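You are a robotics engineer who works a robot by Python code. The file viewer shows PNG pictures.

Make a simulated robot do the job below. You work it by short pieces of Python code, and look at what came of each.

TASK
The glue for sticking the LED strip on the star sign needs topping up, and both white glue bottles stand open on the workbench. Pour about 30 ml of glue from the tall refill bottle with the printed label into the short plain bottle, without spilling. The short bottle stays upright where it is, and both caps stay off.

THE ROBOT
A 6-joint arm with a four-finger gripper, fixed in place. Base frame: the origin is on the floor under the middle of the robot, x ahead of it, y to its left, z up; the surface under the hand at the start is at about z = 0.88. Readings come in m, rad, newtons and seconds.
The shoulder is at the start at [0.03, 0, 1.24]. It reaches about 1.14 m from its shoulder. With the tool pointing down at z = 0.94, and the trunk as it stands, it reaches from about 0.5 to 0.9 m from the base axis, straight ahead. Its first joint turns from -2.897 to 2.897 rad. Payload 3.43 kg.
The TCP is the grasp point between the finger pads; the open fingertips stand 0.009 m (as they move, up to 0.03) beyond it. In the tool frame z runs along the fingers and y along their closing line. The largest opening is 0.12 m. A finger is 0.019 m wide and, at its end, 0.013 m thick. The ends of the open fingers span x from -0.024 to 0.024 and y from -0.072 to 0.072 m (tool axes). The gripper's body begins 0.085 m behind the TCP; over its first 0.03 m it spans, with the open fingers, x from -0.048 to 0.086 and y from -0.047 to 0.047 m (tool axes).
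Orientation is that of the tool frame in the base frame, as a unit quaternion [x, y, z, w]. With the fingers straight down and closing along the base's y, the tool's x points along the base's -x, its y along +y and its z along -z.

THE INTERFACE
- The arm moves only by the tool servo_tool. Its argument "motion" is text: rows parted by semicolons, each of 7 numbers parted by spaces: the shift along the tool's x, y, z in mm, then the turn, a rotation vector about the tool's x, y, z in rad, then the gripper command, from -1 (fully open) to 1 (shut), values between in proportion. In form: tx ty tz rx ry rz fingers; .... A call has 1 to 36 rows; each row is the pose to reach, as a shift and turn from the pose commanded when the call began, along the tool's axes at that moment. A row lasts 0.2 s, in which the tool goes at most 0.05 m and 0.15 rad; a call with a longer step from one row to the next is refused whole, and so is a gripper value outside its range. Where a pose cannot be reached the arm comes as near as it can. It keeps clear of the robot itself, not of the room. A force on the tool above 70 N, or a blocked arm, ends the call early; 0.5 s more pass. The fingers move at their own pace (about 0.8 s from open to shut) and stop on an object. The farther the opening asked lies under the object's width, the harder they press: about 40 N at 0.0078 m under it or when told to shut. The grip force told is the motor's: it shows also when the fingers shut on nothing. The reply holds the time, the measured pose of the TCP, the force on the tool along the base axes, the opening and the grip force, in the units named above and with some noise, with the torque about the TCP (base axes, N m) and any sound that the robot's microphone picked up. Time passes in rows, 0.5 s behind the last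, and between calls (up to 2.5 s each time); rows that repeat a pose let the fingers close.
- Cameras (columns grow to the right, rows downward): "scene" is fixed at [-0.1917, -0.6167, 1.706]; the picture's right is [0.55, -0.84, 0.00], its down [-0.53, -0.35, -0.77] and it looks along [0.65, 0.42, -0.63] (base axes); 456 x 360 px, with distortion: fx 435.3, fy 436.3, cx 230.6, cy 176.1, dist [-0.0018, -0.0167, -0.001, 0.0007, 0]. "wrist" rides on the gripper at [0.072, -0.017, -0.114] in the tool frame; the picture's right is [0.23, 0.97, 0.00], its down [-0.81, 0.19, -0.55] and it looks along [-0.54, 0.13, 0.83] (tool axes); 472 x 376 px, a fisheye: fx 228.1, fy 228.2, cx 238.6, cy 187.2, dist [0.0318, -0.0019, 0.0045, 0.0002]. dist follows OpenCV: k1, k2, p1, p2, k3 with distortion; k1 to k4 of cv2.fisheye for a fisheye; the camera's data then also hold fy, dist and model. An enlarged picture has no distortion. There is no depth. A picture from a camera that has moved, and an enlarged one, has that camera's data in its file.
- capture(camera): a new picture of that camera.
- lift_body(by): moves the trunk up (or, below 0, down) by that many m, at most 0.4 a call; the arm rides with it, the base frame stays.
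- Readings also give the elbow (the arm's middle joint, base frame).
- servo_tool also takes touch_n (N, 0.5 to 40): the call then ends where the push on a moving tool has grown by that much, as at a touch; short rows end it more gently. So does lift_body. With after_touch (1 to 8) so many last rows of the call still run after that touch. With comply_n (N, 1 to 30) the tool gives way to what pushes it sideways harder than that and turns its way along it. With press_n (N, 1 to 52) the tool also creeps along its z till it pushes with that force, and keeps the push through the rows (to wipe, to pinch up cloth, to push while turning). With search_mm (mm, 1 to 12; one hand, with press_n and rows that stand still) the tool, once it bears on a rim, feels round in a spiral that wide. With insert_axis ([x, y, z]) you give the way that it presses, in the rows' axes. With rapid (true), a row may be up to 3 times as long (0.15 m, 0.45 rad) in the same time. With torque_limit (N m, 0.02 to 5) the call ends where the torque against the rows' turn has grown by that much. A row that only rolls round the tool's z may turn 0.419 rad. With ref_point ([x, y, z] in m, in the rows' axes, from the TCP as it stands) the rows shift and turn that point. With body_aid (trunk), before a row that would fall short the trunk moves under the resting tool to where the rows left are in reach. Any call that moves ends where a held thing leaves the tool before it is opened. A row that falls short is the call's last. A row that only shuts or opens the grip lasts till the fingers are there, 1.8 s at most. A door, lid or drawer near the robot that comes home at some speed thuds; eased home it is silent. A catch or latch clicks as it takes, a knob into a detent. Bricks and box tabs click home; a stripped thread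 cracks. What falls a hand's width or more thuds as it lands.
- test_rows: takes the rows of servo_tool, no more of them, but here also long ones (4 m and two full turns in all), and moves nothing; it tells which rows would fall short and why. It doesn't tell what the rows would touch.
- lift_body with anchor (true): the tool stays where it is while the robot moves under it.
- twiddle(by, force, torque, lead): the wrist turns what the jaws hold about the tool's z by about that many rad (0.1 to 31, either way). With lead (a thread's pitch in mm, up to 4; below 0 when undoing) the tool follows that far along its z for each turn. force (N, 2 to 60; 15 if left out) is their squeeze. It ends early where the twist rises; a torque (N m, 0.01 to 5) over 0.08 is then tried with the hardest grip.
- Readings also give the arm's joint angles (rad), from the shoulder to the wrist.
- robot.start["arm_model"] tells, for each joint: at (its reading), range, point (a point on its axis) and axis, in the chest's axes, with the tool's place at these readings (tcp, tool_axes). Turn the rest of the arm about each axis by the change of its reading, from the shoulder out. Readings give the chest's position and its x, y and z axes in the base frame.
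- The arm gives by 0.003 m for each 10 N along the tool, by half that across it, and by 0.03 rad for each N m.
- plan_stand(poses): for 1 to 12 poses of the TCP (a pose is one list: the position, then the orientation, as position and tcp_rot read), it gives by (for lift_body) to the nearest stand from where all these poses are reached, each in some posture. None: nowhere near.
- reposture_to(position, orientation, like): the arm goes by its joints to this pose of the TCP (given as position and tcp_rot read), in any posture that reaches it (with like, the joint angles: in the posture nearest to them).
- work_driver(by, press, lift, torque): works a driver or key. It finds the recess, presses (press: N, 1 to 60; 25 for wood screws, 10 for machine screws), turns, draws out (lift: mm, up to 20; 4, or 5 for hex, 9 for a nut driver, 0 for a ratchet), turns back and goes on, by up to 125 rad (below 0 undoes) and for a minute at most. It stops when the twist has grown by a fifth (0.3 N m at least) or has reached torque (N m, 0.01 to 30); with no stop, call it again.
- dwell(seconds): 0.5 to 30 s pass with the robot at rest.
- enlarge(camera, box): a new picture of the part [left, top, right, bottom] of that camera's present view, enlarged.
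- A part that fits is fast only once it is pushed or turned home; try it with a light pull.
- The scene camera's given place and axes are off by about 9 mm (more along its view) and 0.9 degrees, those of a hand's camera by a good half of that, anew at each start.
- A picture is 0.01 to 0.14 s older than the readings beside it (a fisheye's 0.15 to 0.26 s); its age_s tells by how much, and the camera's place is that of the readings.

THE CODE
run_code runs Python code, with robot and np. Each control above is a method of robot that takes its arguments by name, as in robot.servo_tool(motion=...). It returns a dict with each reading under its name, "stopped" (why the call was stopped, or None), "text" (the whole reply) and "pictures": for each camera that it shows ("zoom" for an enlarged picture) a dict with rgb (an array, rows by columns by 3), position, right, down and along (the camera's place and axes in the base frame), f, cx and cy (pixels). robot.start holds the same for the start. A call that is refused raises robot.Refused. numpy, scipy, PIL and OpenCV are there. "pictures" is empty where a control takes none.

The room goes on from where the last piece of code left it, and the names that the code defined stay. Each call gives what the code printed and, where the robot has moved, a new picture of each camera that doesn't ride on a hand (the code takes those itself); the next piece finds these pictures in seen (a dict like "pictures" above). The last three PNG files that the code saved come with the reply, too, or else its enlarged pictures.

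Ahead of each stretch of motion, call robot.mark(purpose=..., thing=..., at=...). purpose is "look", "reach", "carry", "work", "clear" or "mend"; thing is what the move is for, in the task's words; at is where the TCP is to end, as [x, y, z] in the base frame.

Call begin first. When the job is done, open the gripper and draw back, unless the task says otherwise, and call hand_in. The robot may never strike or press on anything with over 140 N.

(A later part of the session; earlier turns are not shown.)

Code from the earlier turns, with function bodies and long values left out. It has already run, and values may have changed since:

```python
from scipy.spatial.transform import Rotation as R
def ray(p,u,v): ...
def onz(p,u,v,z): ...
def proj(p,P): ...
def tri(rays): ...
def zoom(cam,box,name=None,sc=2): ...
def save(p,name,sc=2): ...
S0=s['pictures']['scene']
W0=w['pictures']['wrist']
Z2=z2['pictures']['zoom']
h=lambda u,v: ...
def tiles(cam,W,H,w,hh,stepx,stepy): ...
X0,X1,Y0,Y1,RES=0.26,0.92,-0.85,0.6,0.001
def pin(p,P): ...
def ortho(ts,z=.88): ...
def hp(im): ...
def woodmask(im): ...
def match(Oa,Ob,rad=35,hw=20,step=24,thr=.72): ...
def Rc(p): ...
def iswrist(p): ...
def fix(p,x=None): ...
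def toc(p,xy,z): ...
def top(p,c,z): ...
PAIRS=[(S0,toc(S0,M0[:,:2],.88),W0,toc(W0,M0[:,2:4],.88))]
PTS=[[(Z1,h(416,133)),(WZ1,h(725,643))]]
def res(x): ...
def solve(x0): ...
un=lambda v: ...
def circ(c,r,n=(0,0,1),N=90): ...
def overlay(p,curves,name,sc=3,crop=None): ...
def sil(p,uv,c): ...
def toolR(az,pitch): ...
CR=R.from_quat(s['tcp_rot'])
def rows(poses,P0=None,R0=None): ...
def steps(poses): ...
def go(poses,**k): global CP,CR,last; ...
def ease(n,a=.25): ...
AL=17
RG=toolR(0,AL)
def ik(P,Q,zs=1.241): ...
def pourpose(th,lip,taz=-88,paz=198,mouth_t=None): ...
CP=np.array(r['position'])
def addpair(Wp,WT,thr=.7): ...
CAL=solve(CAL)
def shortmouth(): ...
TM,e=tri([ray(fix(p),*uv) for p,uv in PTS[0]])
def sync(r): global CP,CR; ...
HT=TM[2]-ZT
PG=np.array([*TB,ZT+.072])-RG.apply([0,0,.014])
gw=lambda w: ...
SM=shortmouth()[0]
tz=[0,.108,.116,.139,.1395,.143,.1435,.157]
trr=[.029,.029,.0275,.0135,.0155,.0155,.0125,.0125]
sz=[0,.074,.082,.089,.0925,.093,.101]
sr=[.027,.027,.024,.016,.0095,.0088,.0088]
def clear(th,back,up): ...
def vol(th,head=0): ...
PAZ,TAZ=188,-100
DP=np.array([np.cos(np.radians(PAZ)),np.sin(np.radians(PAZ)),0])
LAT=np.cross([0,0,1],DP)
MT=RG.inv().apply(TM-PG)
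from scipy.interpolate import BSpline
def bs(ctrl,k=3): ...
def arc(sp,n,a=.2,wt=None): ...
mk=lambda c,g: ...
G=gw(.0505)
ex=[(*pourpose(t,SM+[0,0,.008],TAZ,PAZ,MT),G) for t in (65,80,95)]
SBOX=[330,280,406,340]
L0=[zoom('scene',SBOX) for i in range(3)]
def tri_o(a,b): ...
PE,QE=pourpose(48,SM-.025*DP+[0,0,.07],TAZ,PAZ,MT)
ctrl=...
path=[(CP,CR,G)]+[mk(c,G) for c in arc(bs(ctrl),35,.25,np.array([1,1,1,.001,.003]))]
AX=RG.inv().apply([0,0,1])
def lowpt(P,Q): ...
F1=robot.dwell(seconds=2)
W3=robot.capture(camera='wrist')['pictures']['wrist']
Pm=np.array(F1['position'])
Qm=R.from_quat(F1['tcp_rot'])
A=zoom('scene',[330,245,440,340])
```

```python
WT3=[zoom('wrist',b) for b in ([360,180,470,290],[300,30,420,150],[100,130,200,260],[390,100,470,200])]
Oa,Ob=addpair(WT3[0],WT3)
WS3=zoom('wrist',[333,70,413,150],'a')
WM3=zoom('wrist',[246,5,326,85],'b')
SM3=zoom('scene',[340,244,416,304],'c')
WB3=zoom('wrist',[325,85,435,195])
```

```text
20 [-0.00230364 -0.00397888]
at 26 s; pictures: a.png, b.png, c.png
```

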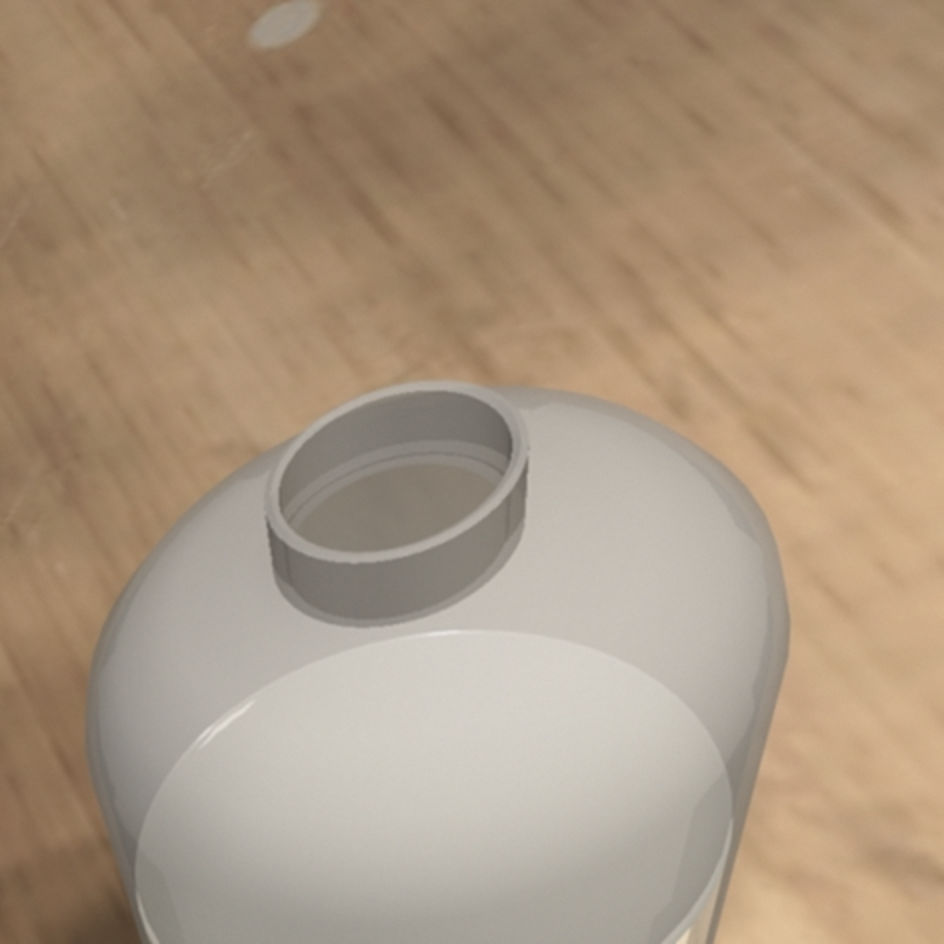

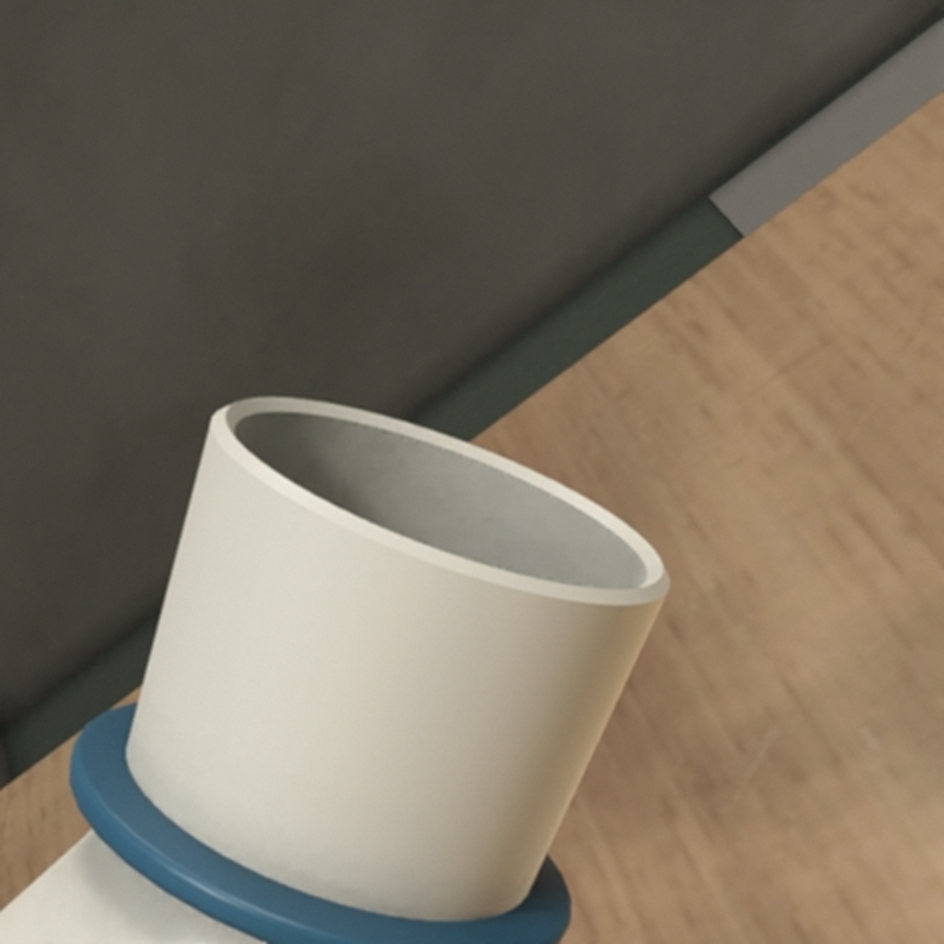

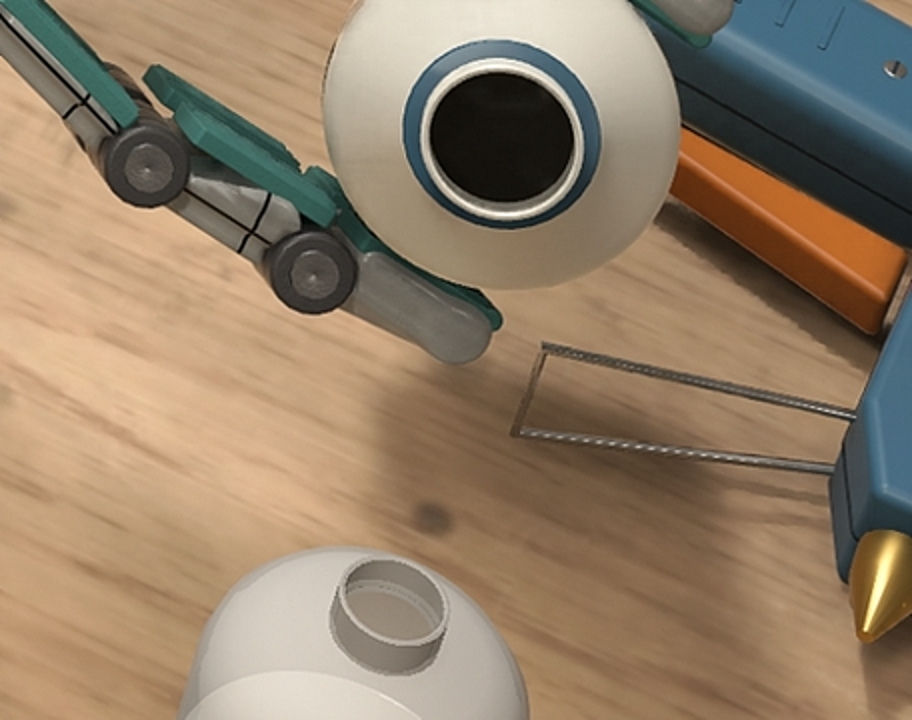

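```python
PTS.append([(WS3,h(398,468)),(SM3,h(393.5,600))])
PTS.append([(WM3,h(442,494)),(SM3,h(502,138.5))])
for ob in PTS:print(tri([ray(fix(p),*uv) for p,uv in ob]))
CAL=solve(CAL)
for ob in PTS:print(tri([ray(fix(p),*uv) for p,uv in ob]))
for a,ca_,b,cb_ in PAIRS:print(np.median(top(fix(a),ca_,.88+CAL[12])-top(fix(b),cb_,.88+CAL[12]),0))
SM=tri([ray(fix(p),*uv) for p,uv in PTS[1]])[0];M3=tri([ray(fix(p),*uv) for p,uv in PTS[2]])[0]
print(shortmouth(),Qm.inv().apply(M3-Pm),MT)
overlay(WS3,[circ(SM,.0087)],'a',sc=2)
ax=Qm.apply(AX)
overlay(WM3,[circ(M3,.0125,ax),circ(M3-ax*.016,.0154,ax)],'b',sc=2)
overlay(WB3,[circ(SM-[0,0,d],r) for d,r in((0,.0087),(.054,.026),(.098,.0268))],'c',sc=2)
```

```text
(array([0.67663967, 0.32160854, 1.03705779]), [np.float64(0.0003511701279410749), np.float64(0.00027335747451270756), np.float64(0.00017179869716762937)])
(array([ 0.39994351, -0.54890207,  0.9839075 ]), [np.float64(0.0005877470081430309), np.float64(0.0005877470081430525)])
(array([ 0.43485626, -0.53828758,  1.05731965]), [np.float64(0.0003692291378441514), np.float64(0.00036922913784441714)])
[-0.0081 -0.0058  0.0005  0.0059 -0.0087 -0.003  -0.0018  0.0008 -0.0048
 -0.0014  0.0073 -0.0075  0.0026] 
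 [0.0004 0.0004 0.0004 0.0003 0.0003 0.0002 0.0002 0.0002 0.0005 0.0003
 0.0002 0.0002 0.0005] 0.22735503891215894
(array([0.67493008, 0.32283772, 1.04048041]), [np.float64(0.0002793620228704426), np.float64(0.0002607273789797943), np.float64(0.000237058702097252)])
(array([ 0.3973251 , -0.55033456,  0.98461768]), [np.float64(0.00012156355524652331), np.float64(0.00012156355524661861)])
(array([ 0.43270266, -0.54035703,  1.05919901]), [np.float64(0.00017036247610252122), np.float64(0.00017036247610243948)])
[-5.65718905e-05  1.24149683e-05]
[ 6.96799364e-06 -1.44935468e-05]
[3.92846622e-04 4.78621719e-05]
(array([ 0.39744896, -0.5506083 ,  0.98311085]), [np.float64(0.00033221570261776515), np.float64(0.00033221570261730073)]) [ 0.08528529  0.00095741 -0.01518104] [ 0.08143358  0.         -0.01089675]
at 26 s; pictures: a.png, b.png, c.png
```

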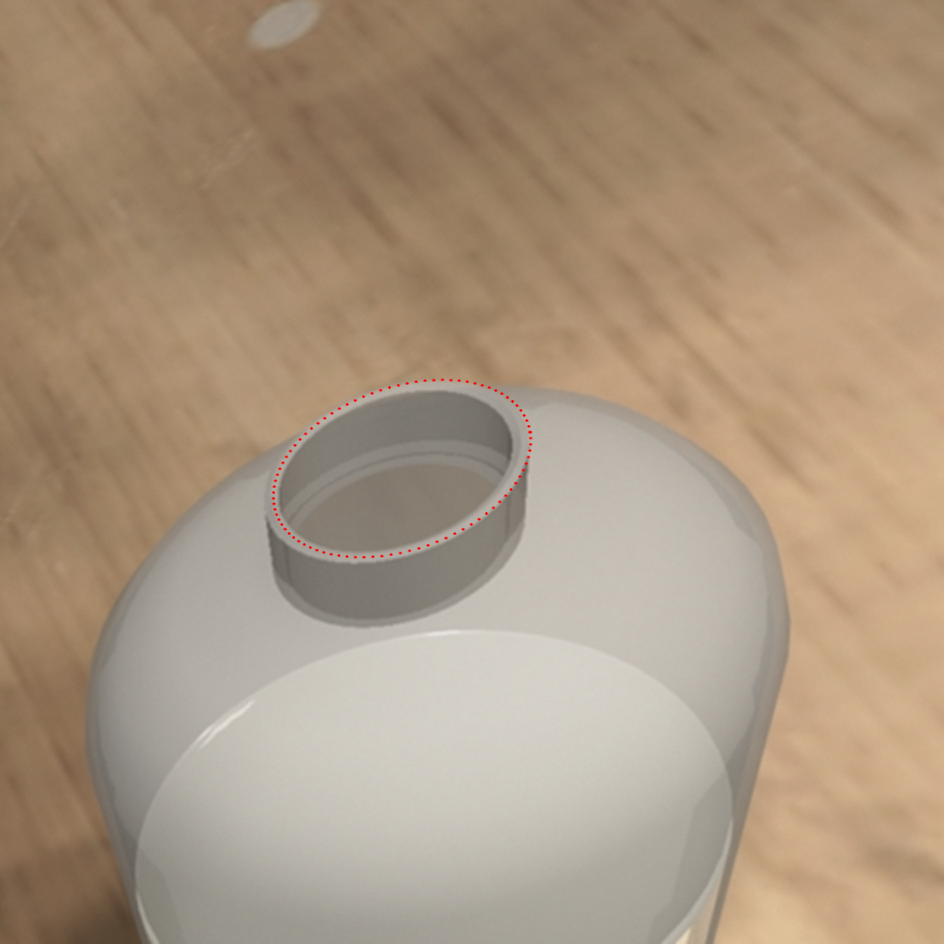

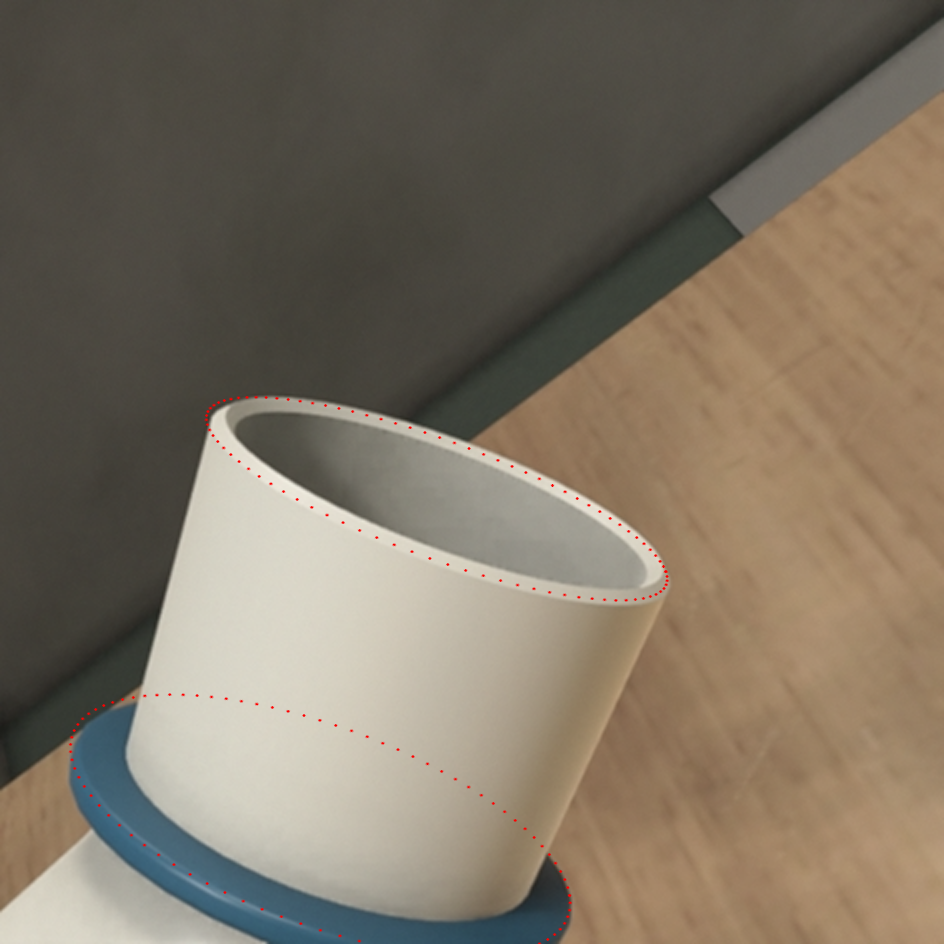

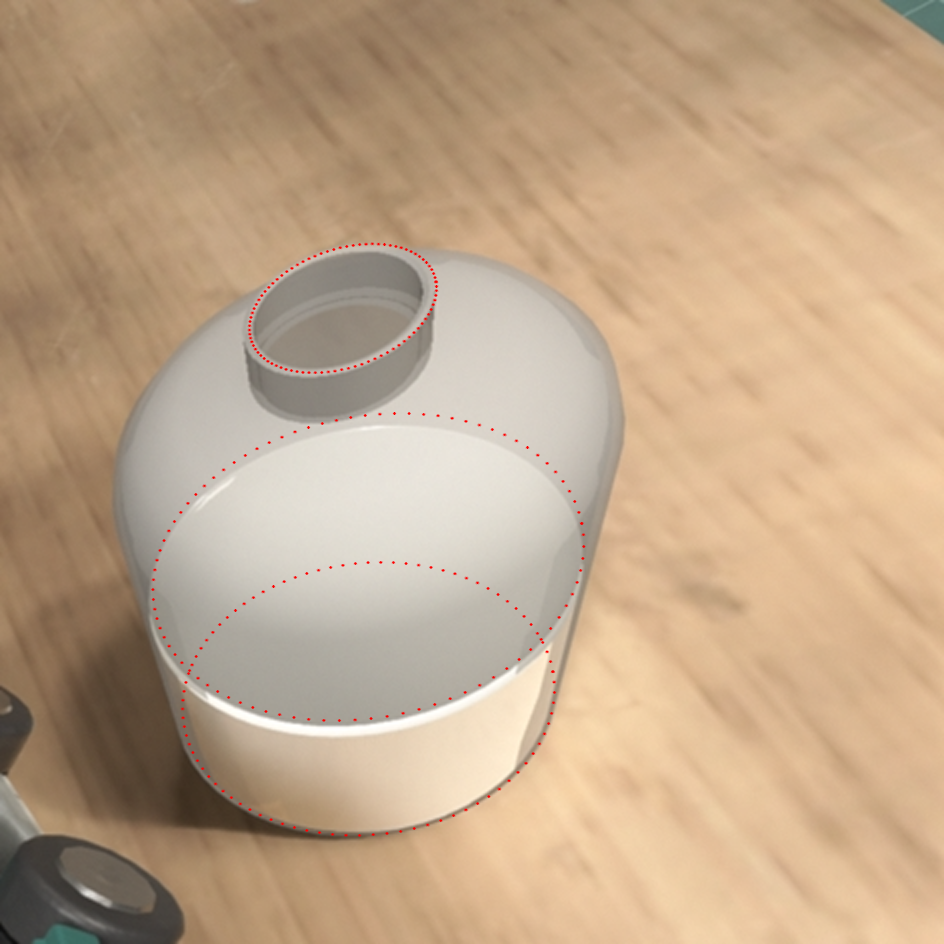

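```python
from scipy.ndimage import map_coordinates,gaussian_filter1d
MT=Qm.inv().apply(M3-Pm)
RI=.0259
def level(p,lo=.064,hi=.026,full=False):
    q=fix(p);d=q['position']-SM;a=np.arctan2(d[1],d[0])+np.radians(np.linspace(-50,50,41))
    zs=np.arange(SM[2]-lo,SM[2]-hi,.0001)
    P=np.stack(np.broadcast_arrays(SM[0]+RI*np.cos(a)[None],SM[1]+RI*np.sin(a)[None],zs[:,None]),-1)
    uv,_=pin(q,P);I=map_coordinates(p['rgb'].astype('f4').mean(2),[uv[...,1],uv[...,0]],order=1).mean(1)
    g=gaussian_filter1d(I,3,order=1);i=g.argmin()
    return (zs[i]-SM[2],g[i]) if full else zs[i]-SM[2]
print([level(p,full=True) for p in L0+[Z2,A,WB3]])
LV0=np.mean([level(p) for p in L0])
ml=lambda p:(level(p)-LV0)*np.pi*RI**2*1e6
def state(r):
    P=np.array(r['position']);Q=R.from_quat(r['tcp_rot']);a=Q.apply(AX);dn=un(np.array([0,0,-1])+a*a[2]);L=P+Q.apply(MT)+dn*.0125-SM
    return np.round([np.degrees(np.arccos(a[2])),L@DP*1e3,L@LAT*1e3,L[2]*1e3],2)
def pp(c): return (*pourpose(c[0],SM+(DP*c[1]+LAT*c[2]+np.array([0,0,c[3]]))/1e3,TAZ,PAZ,MT),G)
sync(F1);c0=state(F1);print(c0)
CC=np.array([74,-3,0,12.])
sp=bs([c0,[60,-16,c0[2]/2,52],[70,-5,0,30],CC])
cs=[sp(t) for t in ease(14,.4)]
print([clear(c[0],-c[1]/1e3,c[3]/1e3) for c in cs])
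path=[pp(c) for c in cs];print(steps(path))
robot.mark(purpose='work',thing='pour glue from the tall refill bottle into the short plain bottle',at=[float(v) for v in pp([86,-2,0,6])[0]])
print(go(path)['text'],state(last))
def look(r,names='ab'):
    P=np.array(r['position']);Q=R.from_quat(r['tcp_rot']);cv=[circ(P+Q.apply(MT),.0125,Q.apply(AX),30),circ(SM,.0087,N=24)]
    a=zoom('scene',[330,270,415,337]);b=zoom('wrist',[265,5,375,115])
    overlay(a,cv,names[0],sc=2);overlay(b,cv,names[1],sc=2);print('ml',ml(a));return a,b
A4,B4=look(last)
W4=robot.capture(camera='wrist')['pictures']['wrist'];save(W4,'c')
```

```text
[(np.float64(-0.05590000000000084), np.float32(-8.939383)), (np.float64(-0.05590000000000084), np.float32(-8.947222)), (np.float64(-0.05590000000000084), np.float32(-8.930911)), (np.float64(-0.05590000000000084), np.float32(-8.127404)), (np.float64(-0.05580000000000085), np.float32(-7.4875727)), (np.float64(-0.056100000000000816), np.float32(-4.8032823))]
[ 48.11 -28.08  -4.9   65.28]
[np.float64(47.5), np.float64(46.7), np.float64(45.3), np.float64(43.2), np.float64(40.5), np.float64(36.9), np.float64(32.7), np.float64(27.9), np.float64(21.4), np.float64(16.3), np.float64(12.6), np.float64(10.2), np.float64(8.9), np.float64(8.6)]
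(np.float64(0.003324094899324649), 0.06244647055191405)
clock: 28.9
position: [0.4871, -0.528, 0.9889]
tcp_rot: [-0.224, 0.795, -0.562, 0.046]
ft_force: [-0.4, 0.2, -1.7]
moment: [0.0, 0.06, 0.0]
width: 0.0574
gripper_force: 31.0
joint angles: [0.698, 0.557, 0.0, 2.684, -0.904, 0.623, -0.759]
elbow: [0.1984, -0.1391, 1.4242]
joints allow a turn about the tool's z of: [3.665, -2.269]
trunk travel left (down, up): [-0.057, 0.483]
chest position: [0.0026, -0.0011, 1.0699]
chest axes: [[1.0, 0.0, -0.0025], [0.0, 1.0, 0.0014], [0.0025, -0.0014, 1.0]] [73.9  -4.79  0.09 12.16]
ml 0.0
at 29 s; pictures: scene, a.png, b.png, c.png
```

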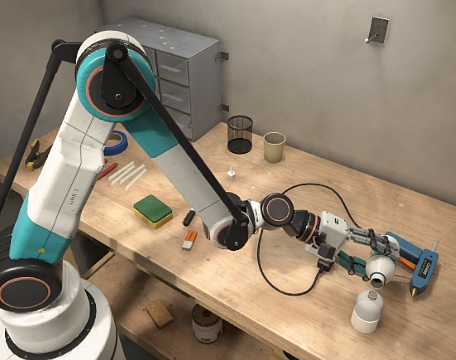

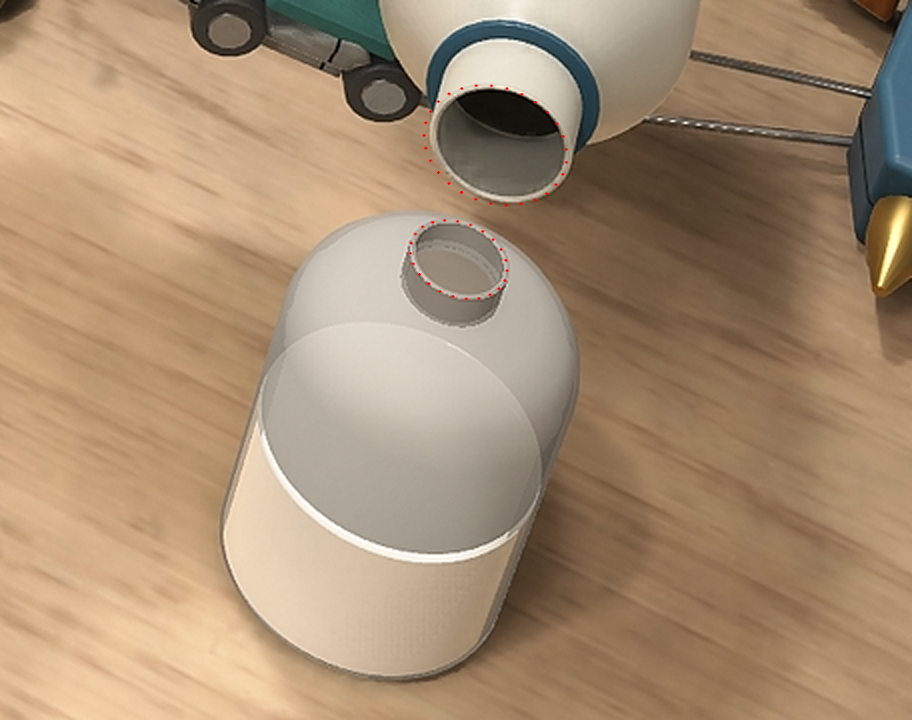

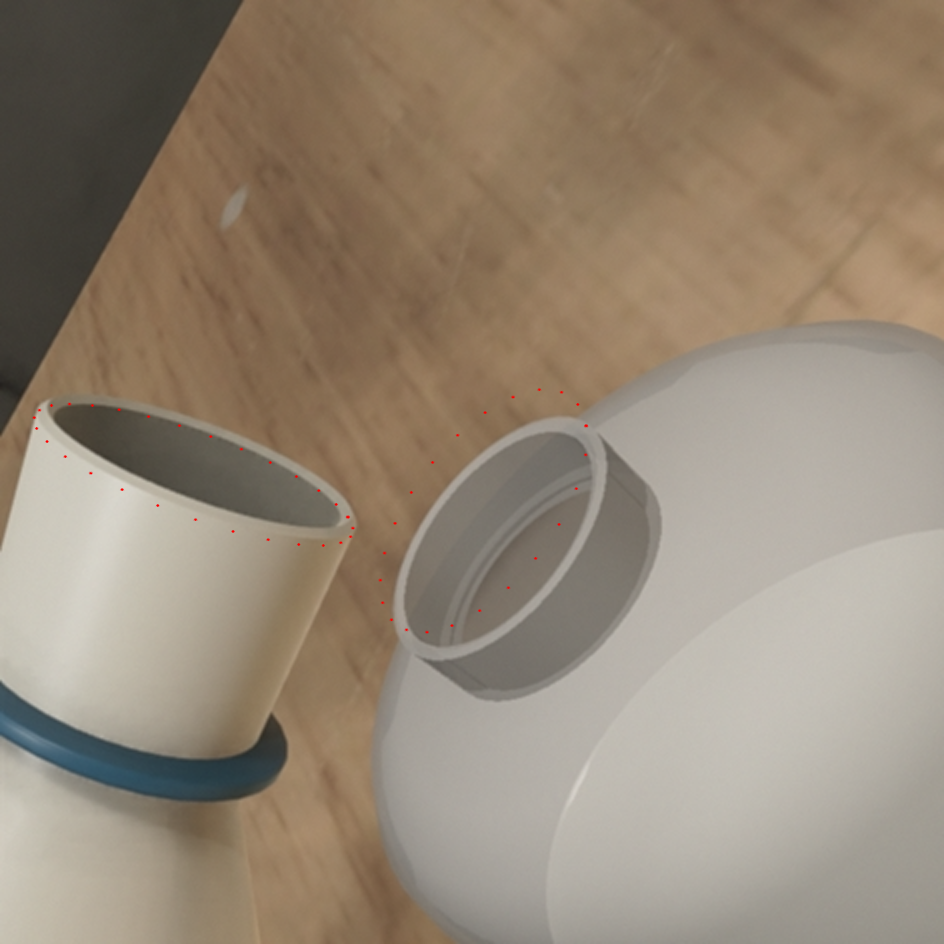

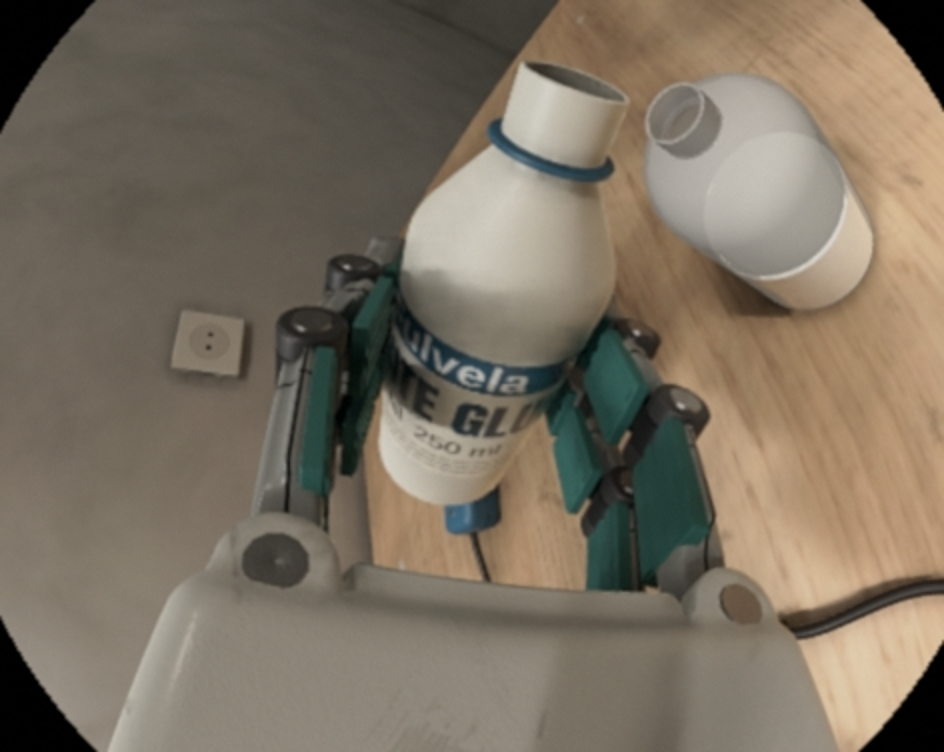

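```python
a=zoom('scene',[330,270,415,337],'a');b=zoom('wrist',[265,5,375,115],'b')
print(np.abs(a['rgb'].astype(int)-A4['rgb']).mean(),np.abs(b['rgb'].astype(int)-B4['rgb']).mean(),b['position'],B4['position'],b['along'],B4['along'])
for bb in (B4,b):
    s4=tri([ray(fix(bb),*h(498,537)),ray(fix(SM3),*h(393.5,600))]);m4=tri([ray(fix(bb),*h(198,464)),ray(fix(A4),*h(502,144))])
    print(s4,SM,m4,np.array(last['position'])+R.from_quat(last['tcp_rot']).apply(MT))
```

```text
0.8006091617933723 5.833366250119697 [ 0.3889 -0.4614  1.0588] [ 0.3889 -0.4614  1.0588] [ 0.7139 -0.4733 -0.5161] [ 0.7139 -0.4733 -0.5161]
(array([ 0.39804668, -0.54989402,  0.98246766]), [np.float64(0.0009670303387081968), np.float64(0.0009670303387082419)]) [ 0.3973251  -0.55033456  0.98461768] (array([ 0.40570526, -0.55023778,  1.00876728]), [np.float64(0.0006172168881950331), np.float64(0.000617216888195022)]) [ 0.40550953 -0.54927205  1.00878613]
(array([ 0.39804668, -0.54989402,  0.98246766]), [np.float64(0.0009670303387081968), np.float64(0.0009670303387082419)]) [ 0.3973251  -0.55033456  0.98461768] (array([ 0.40570526, -0.55023778,  1.00876728]), [np.float64(0.0006172168881950331), np.float64(0.000617216888195022)]) [ 0.40550953 -0.54927205  1.00878613]
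at 29 s; pictures: a.png, b.png
```

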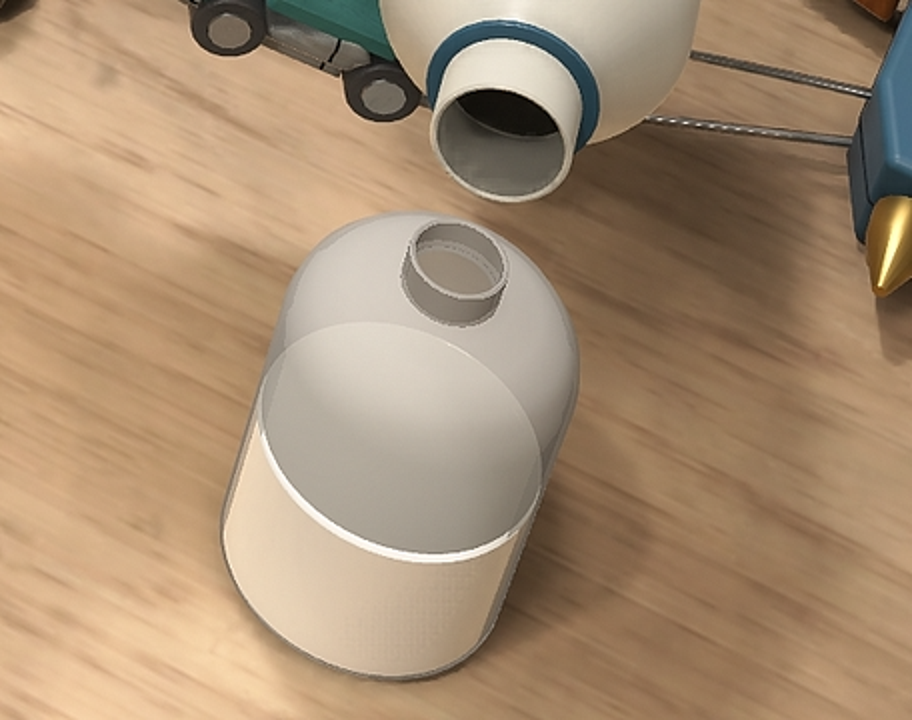

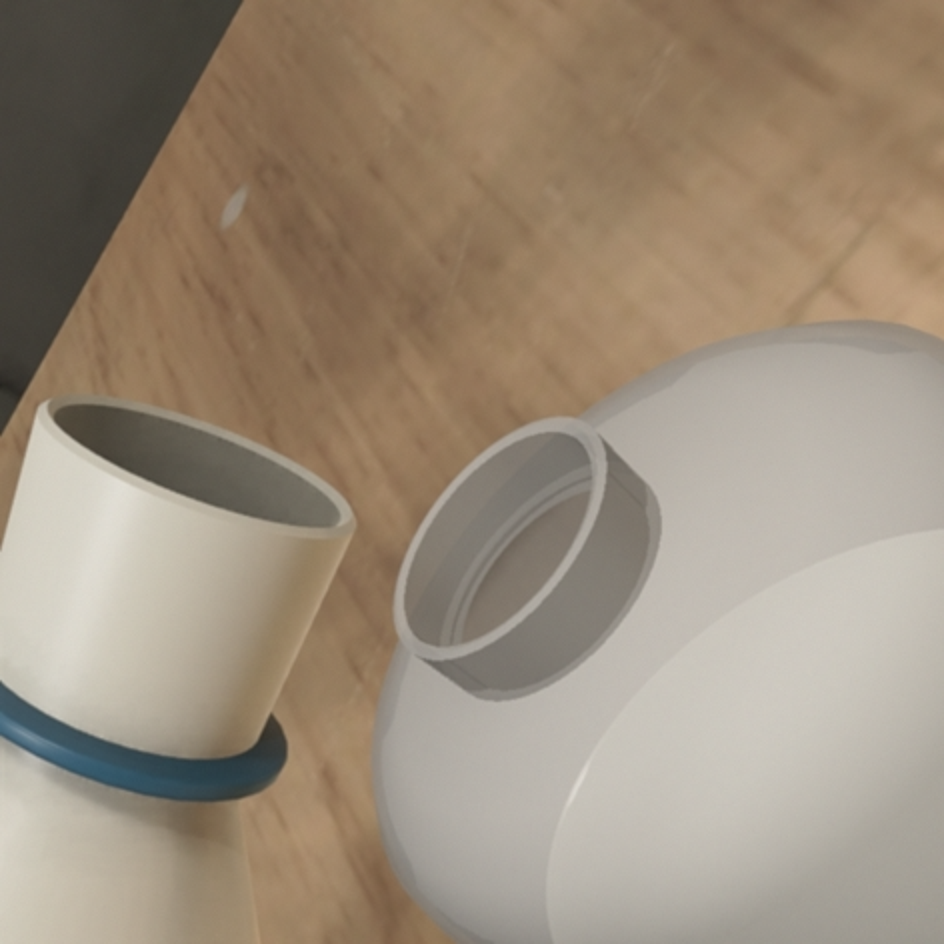

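```python
def tilt(c,n,a=.3):
    global CC
    c=np.array(c,float);r=go([pp(CC+(c-CC)*t) for t in ease(n,a)]);CC=c;return r
r=tilt([81,-1.2,-1,5],8);print(r['text'],state(r))
A5,B5=look(r)
```

```text
clock: 30.7
position: [0.485, -0.528, 0.9929]
tcp_rot: [-0.19, 0.796, -0.567, 0.096]
ft_force: [-0.3, 0.7, -2.2]
moment: [0.04, 0.01, -0.03]
width: 0.0574
gripper_force: 30.7
joint angles: [0.716, 0.553, 0.0, 2.705, -0.888, 0.562, -0.668]
elbow: [0.1977, -0.1392, 1.423]
joints allow a turn about the tool's z of: [3.665, -2.269]
trunk travel left (down, up): [-0.057, 0.483]
chest position: [0.0024, -0.0011, 1.0699]
chest axes: [[1.0, 0.0, -0.0023], [0.0, 1.0, 0.0013], [0.0023, -0.0013, 1.0]] [ 8.085e+01 -2.410e+00 -7.000e-02  5.530e+00]
ml 0.0
at 31 s; pictures: scene, a.png, b.png
```

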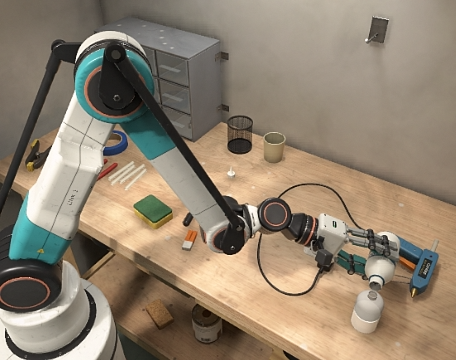

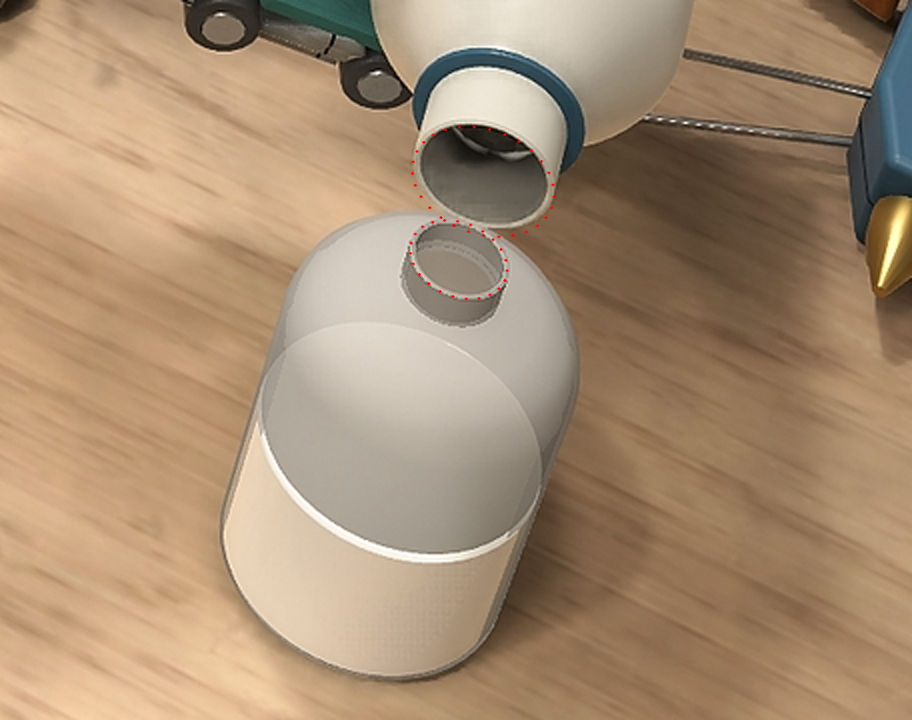

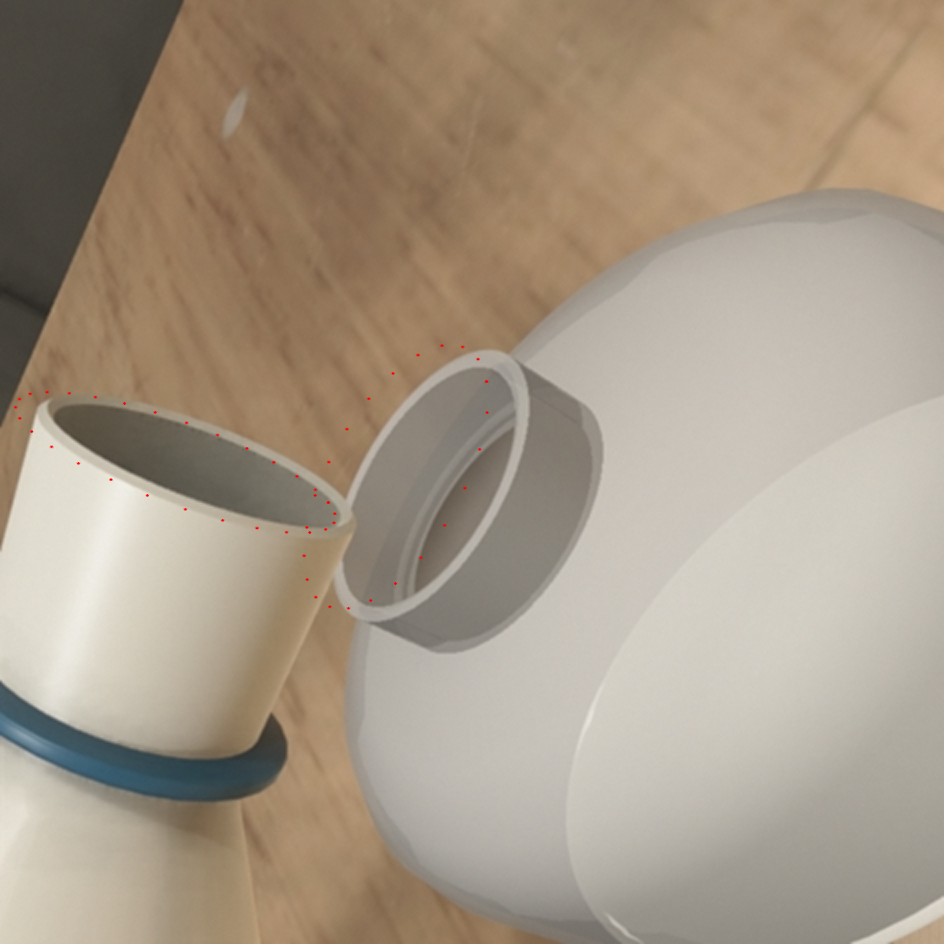

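```python
s4=tri([ray(fix(B5),*h(428,484)),ray(fix(SM3),*h(393.5,600))])[0];m4=tri([ray(fix(B5),*h(198,464)),ray(fix(A5),*h(483,174))])[0]
a_=R.from_quat(r['tcp_rot']).apply(AX);L=m4+un(np.array([0,0,-1])+a_*a_[2])*.0125-s4;print('lip',L@DP,L@LAT,L[2])
assert abs(L@LAT)<.002 and -.0045<L@DP<0
r=tilt([85,-.8,-1,4.5],7);print(r['clock'],state(r))
A6,B6=look(r)
```

```text
lip -0.0031079875114227097 -0.00017855349271115326 0.0068527399735105465
35.0 [84.86 -0.38 -0.95  4.78]
ml 0.0
at 35 s; pictures: scene, a.png, b.png
```

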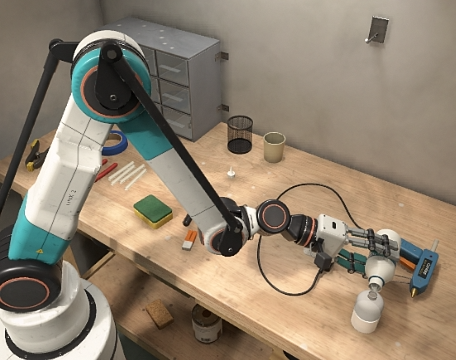

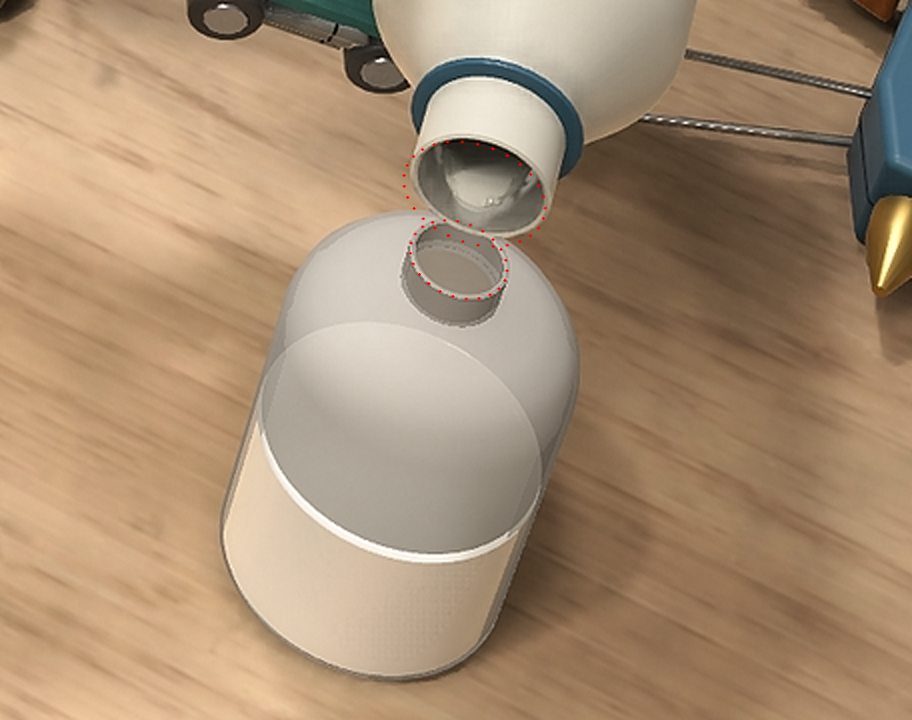

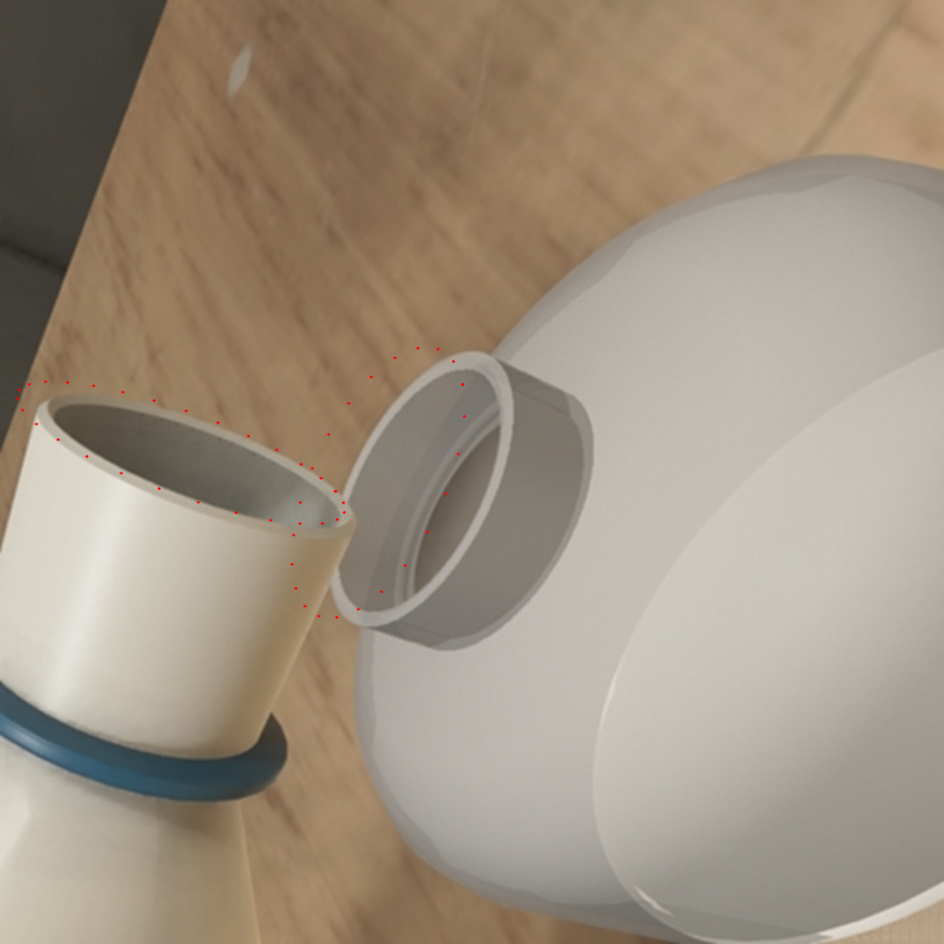

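```python
def lipm(A,B,sb,ma,r):
    s4=tri([ray(fix(B),*h(*sb)),ray(fix(SM3),*h(393.5,600))])[0];m4=tri([ray(fix(B),*h(198,464)),ray(fix(A),*h(*ma))])[0]
    a_=R.from_quat(r['tcp_rot']).apply(AX);L=m4+un(np.array([0,0,-1])+a_*a_[2])*.0125-s4;return np.round([L@DP*1e3,L@LAT*1e3,L[2]*1e3],1)
print(lipm(A6,B6,(420,487),(482,187),r))
a=zoom('scene',SBOX,'c');print('before',ml(a))
r=tilt([87,-.5,-1,4],5);print(r['clock'],state(r))
A7,B7=look(r)
```

```text
[-2.   0.4  5.9]
before 0.21074117679543372
39.3 [86.91  0.35 -0.56  2.29]
ml 1.2644470607726022
at 39 s; pictures: scene, c.png, a.png, b.png
```

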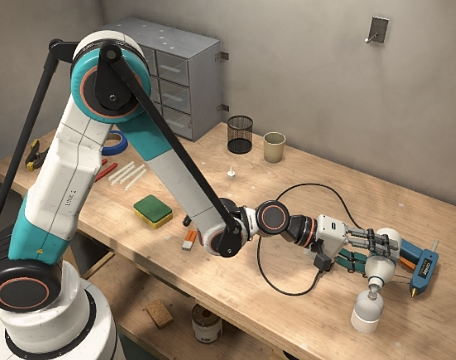

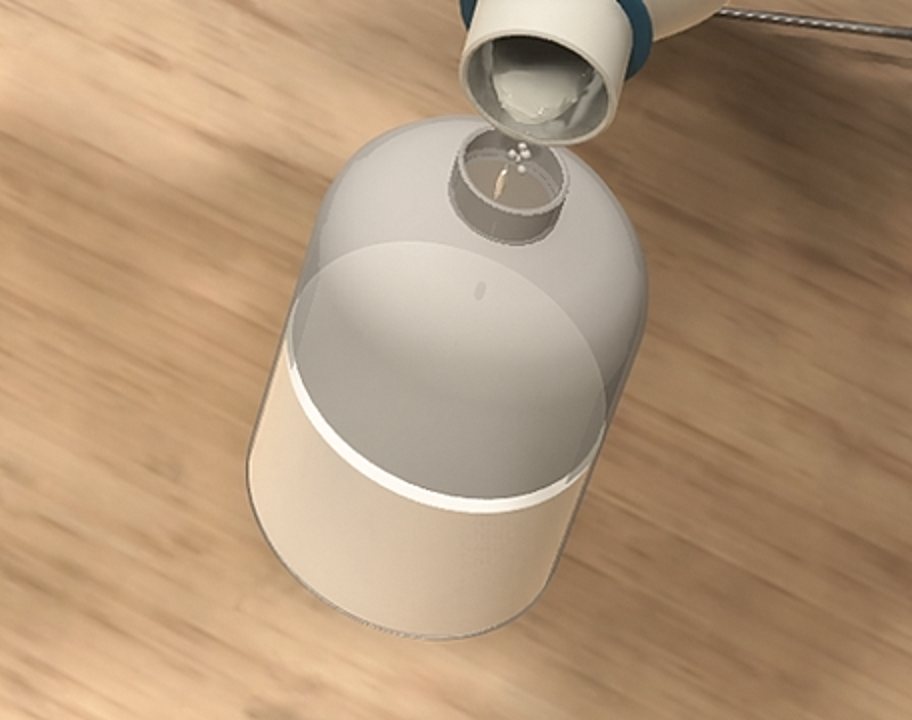

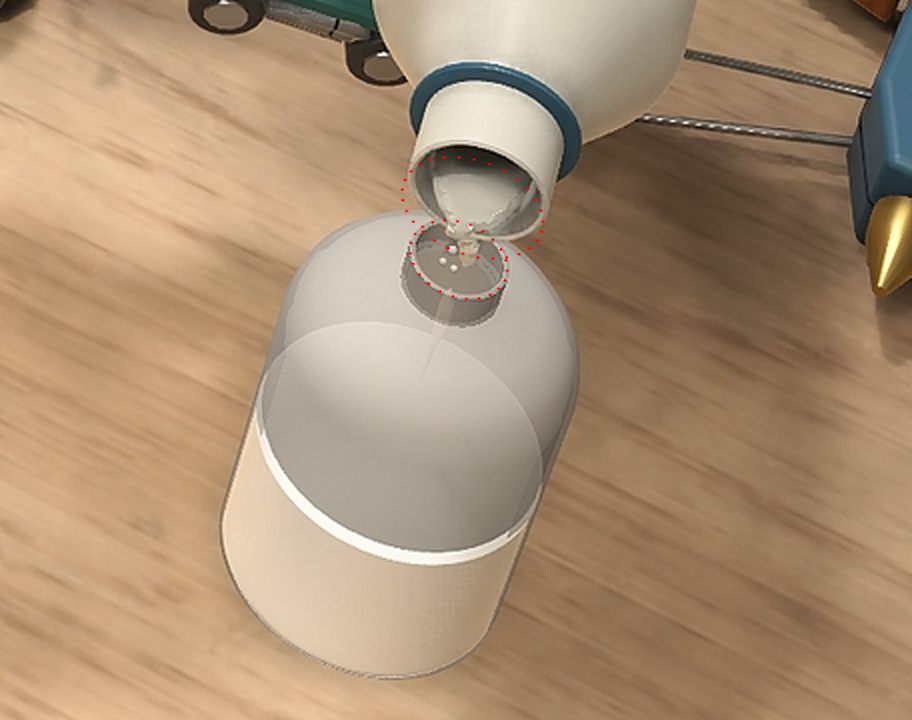

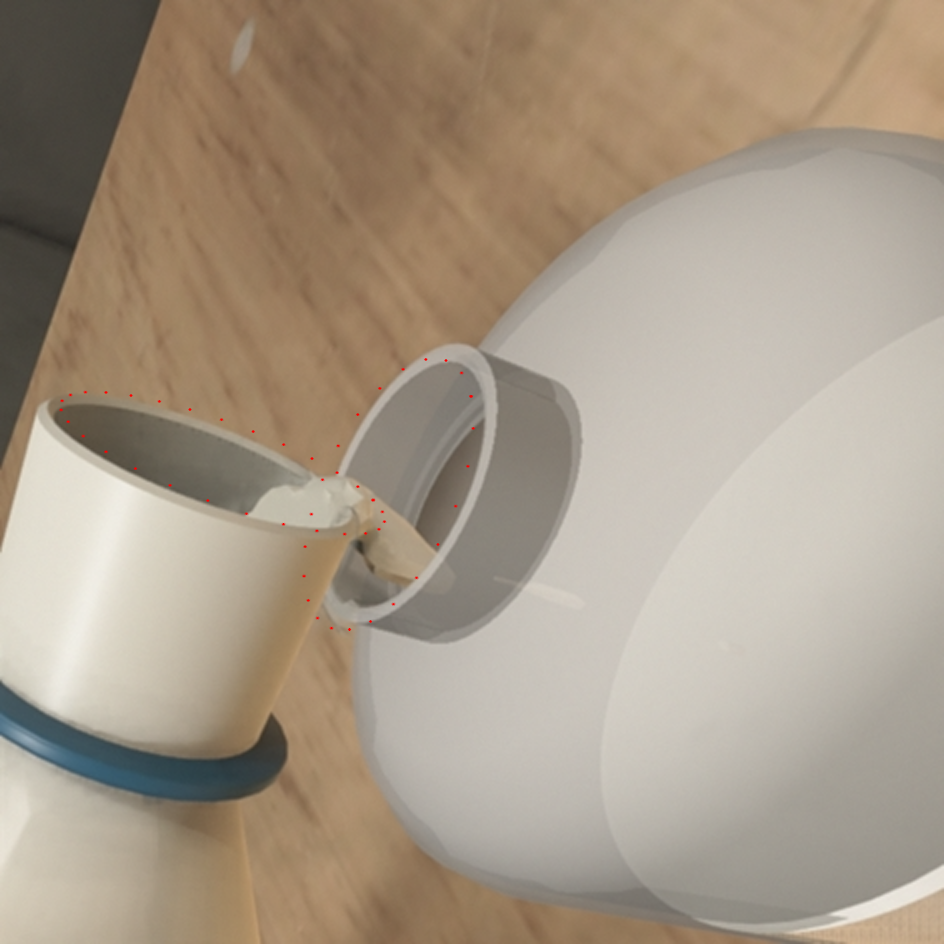

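```python
r=tilt([88.5,2.5,-1,4.3],3);print(r['clock'],state(r),r['ft_force'])
A8=zoom('scene',SBOX,'a');B8=zoom('wrist',[285,20,365,100],'b');print(ml(A8))
```

```text
43.0 [88.42  1.75 -0.17  2.44] [0.7, 0.2, -0.6]
8.00816471822648
at 43 s; pictures: scene, a.png, b.png
```

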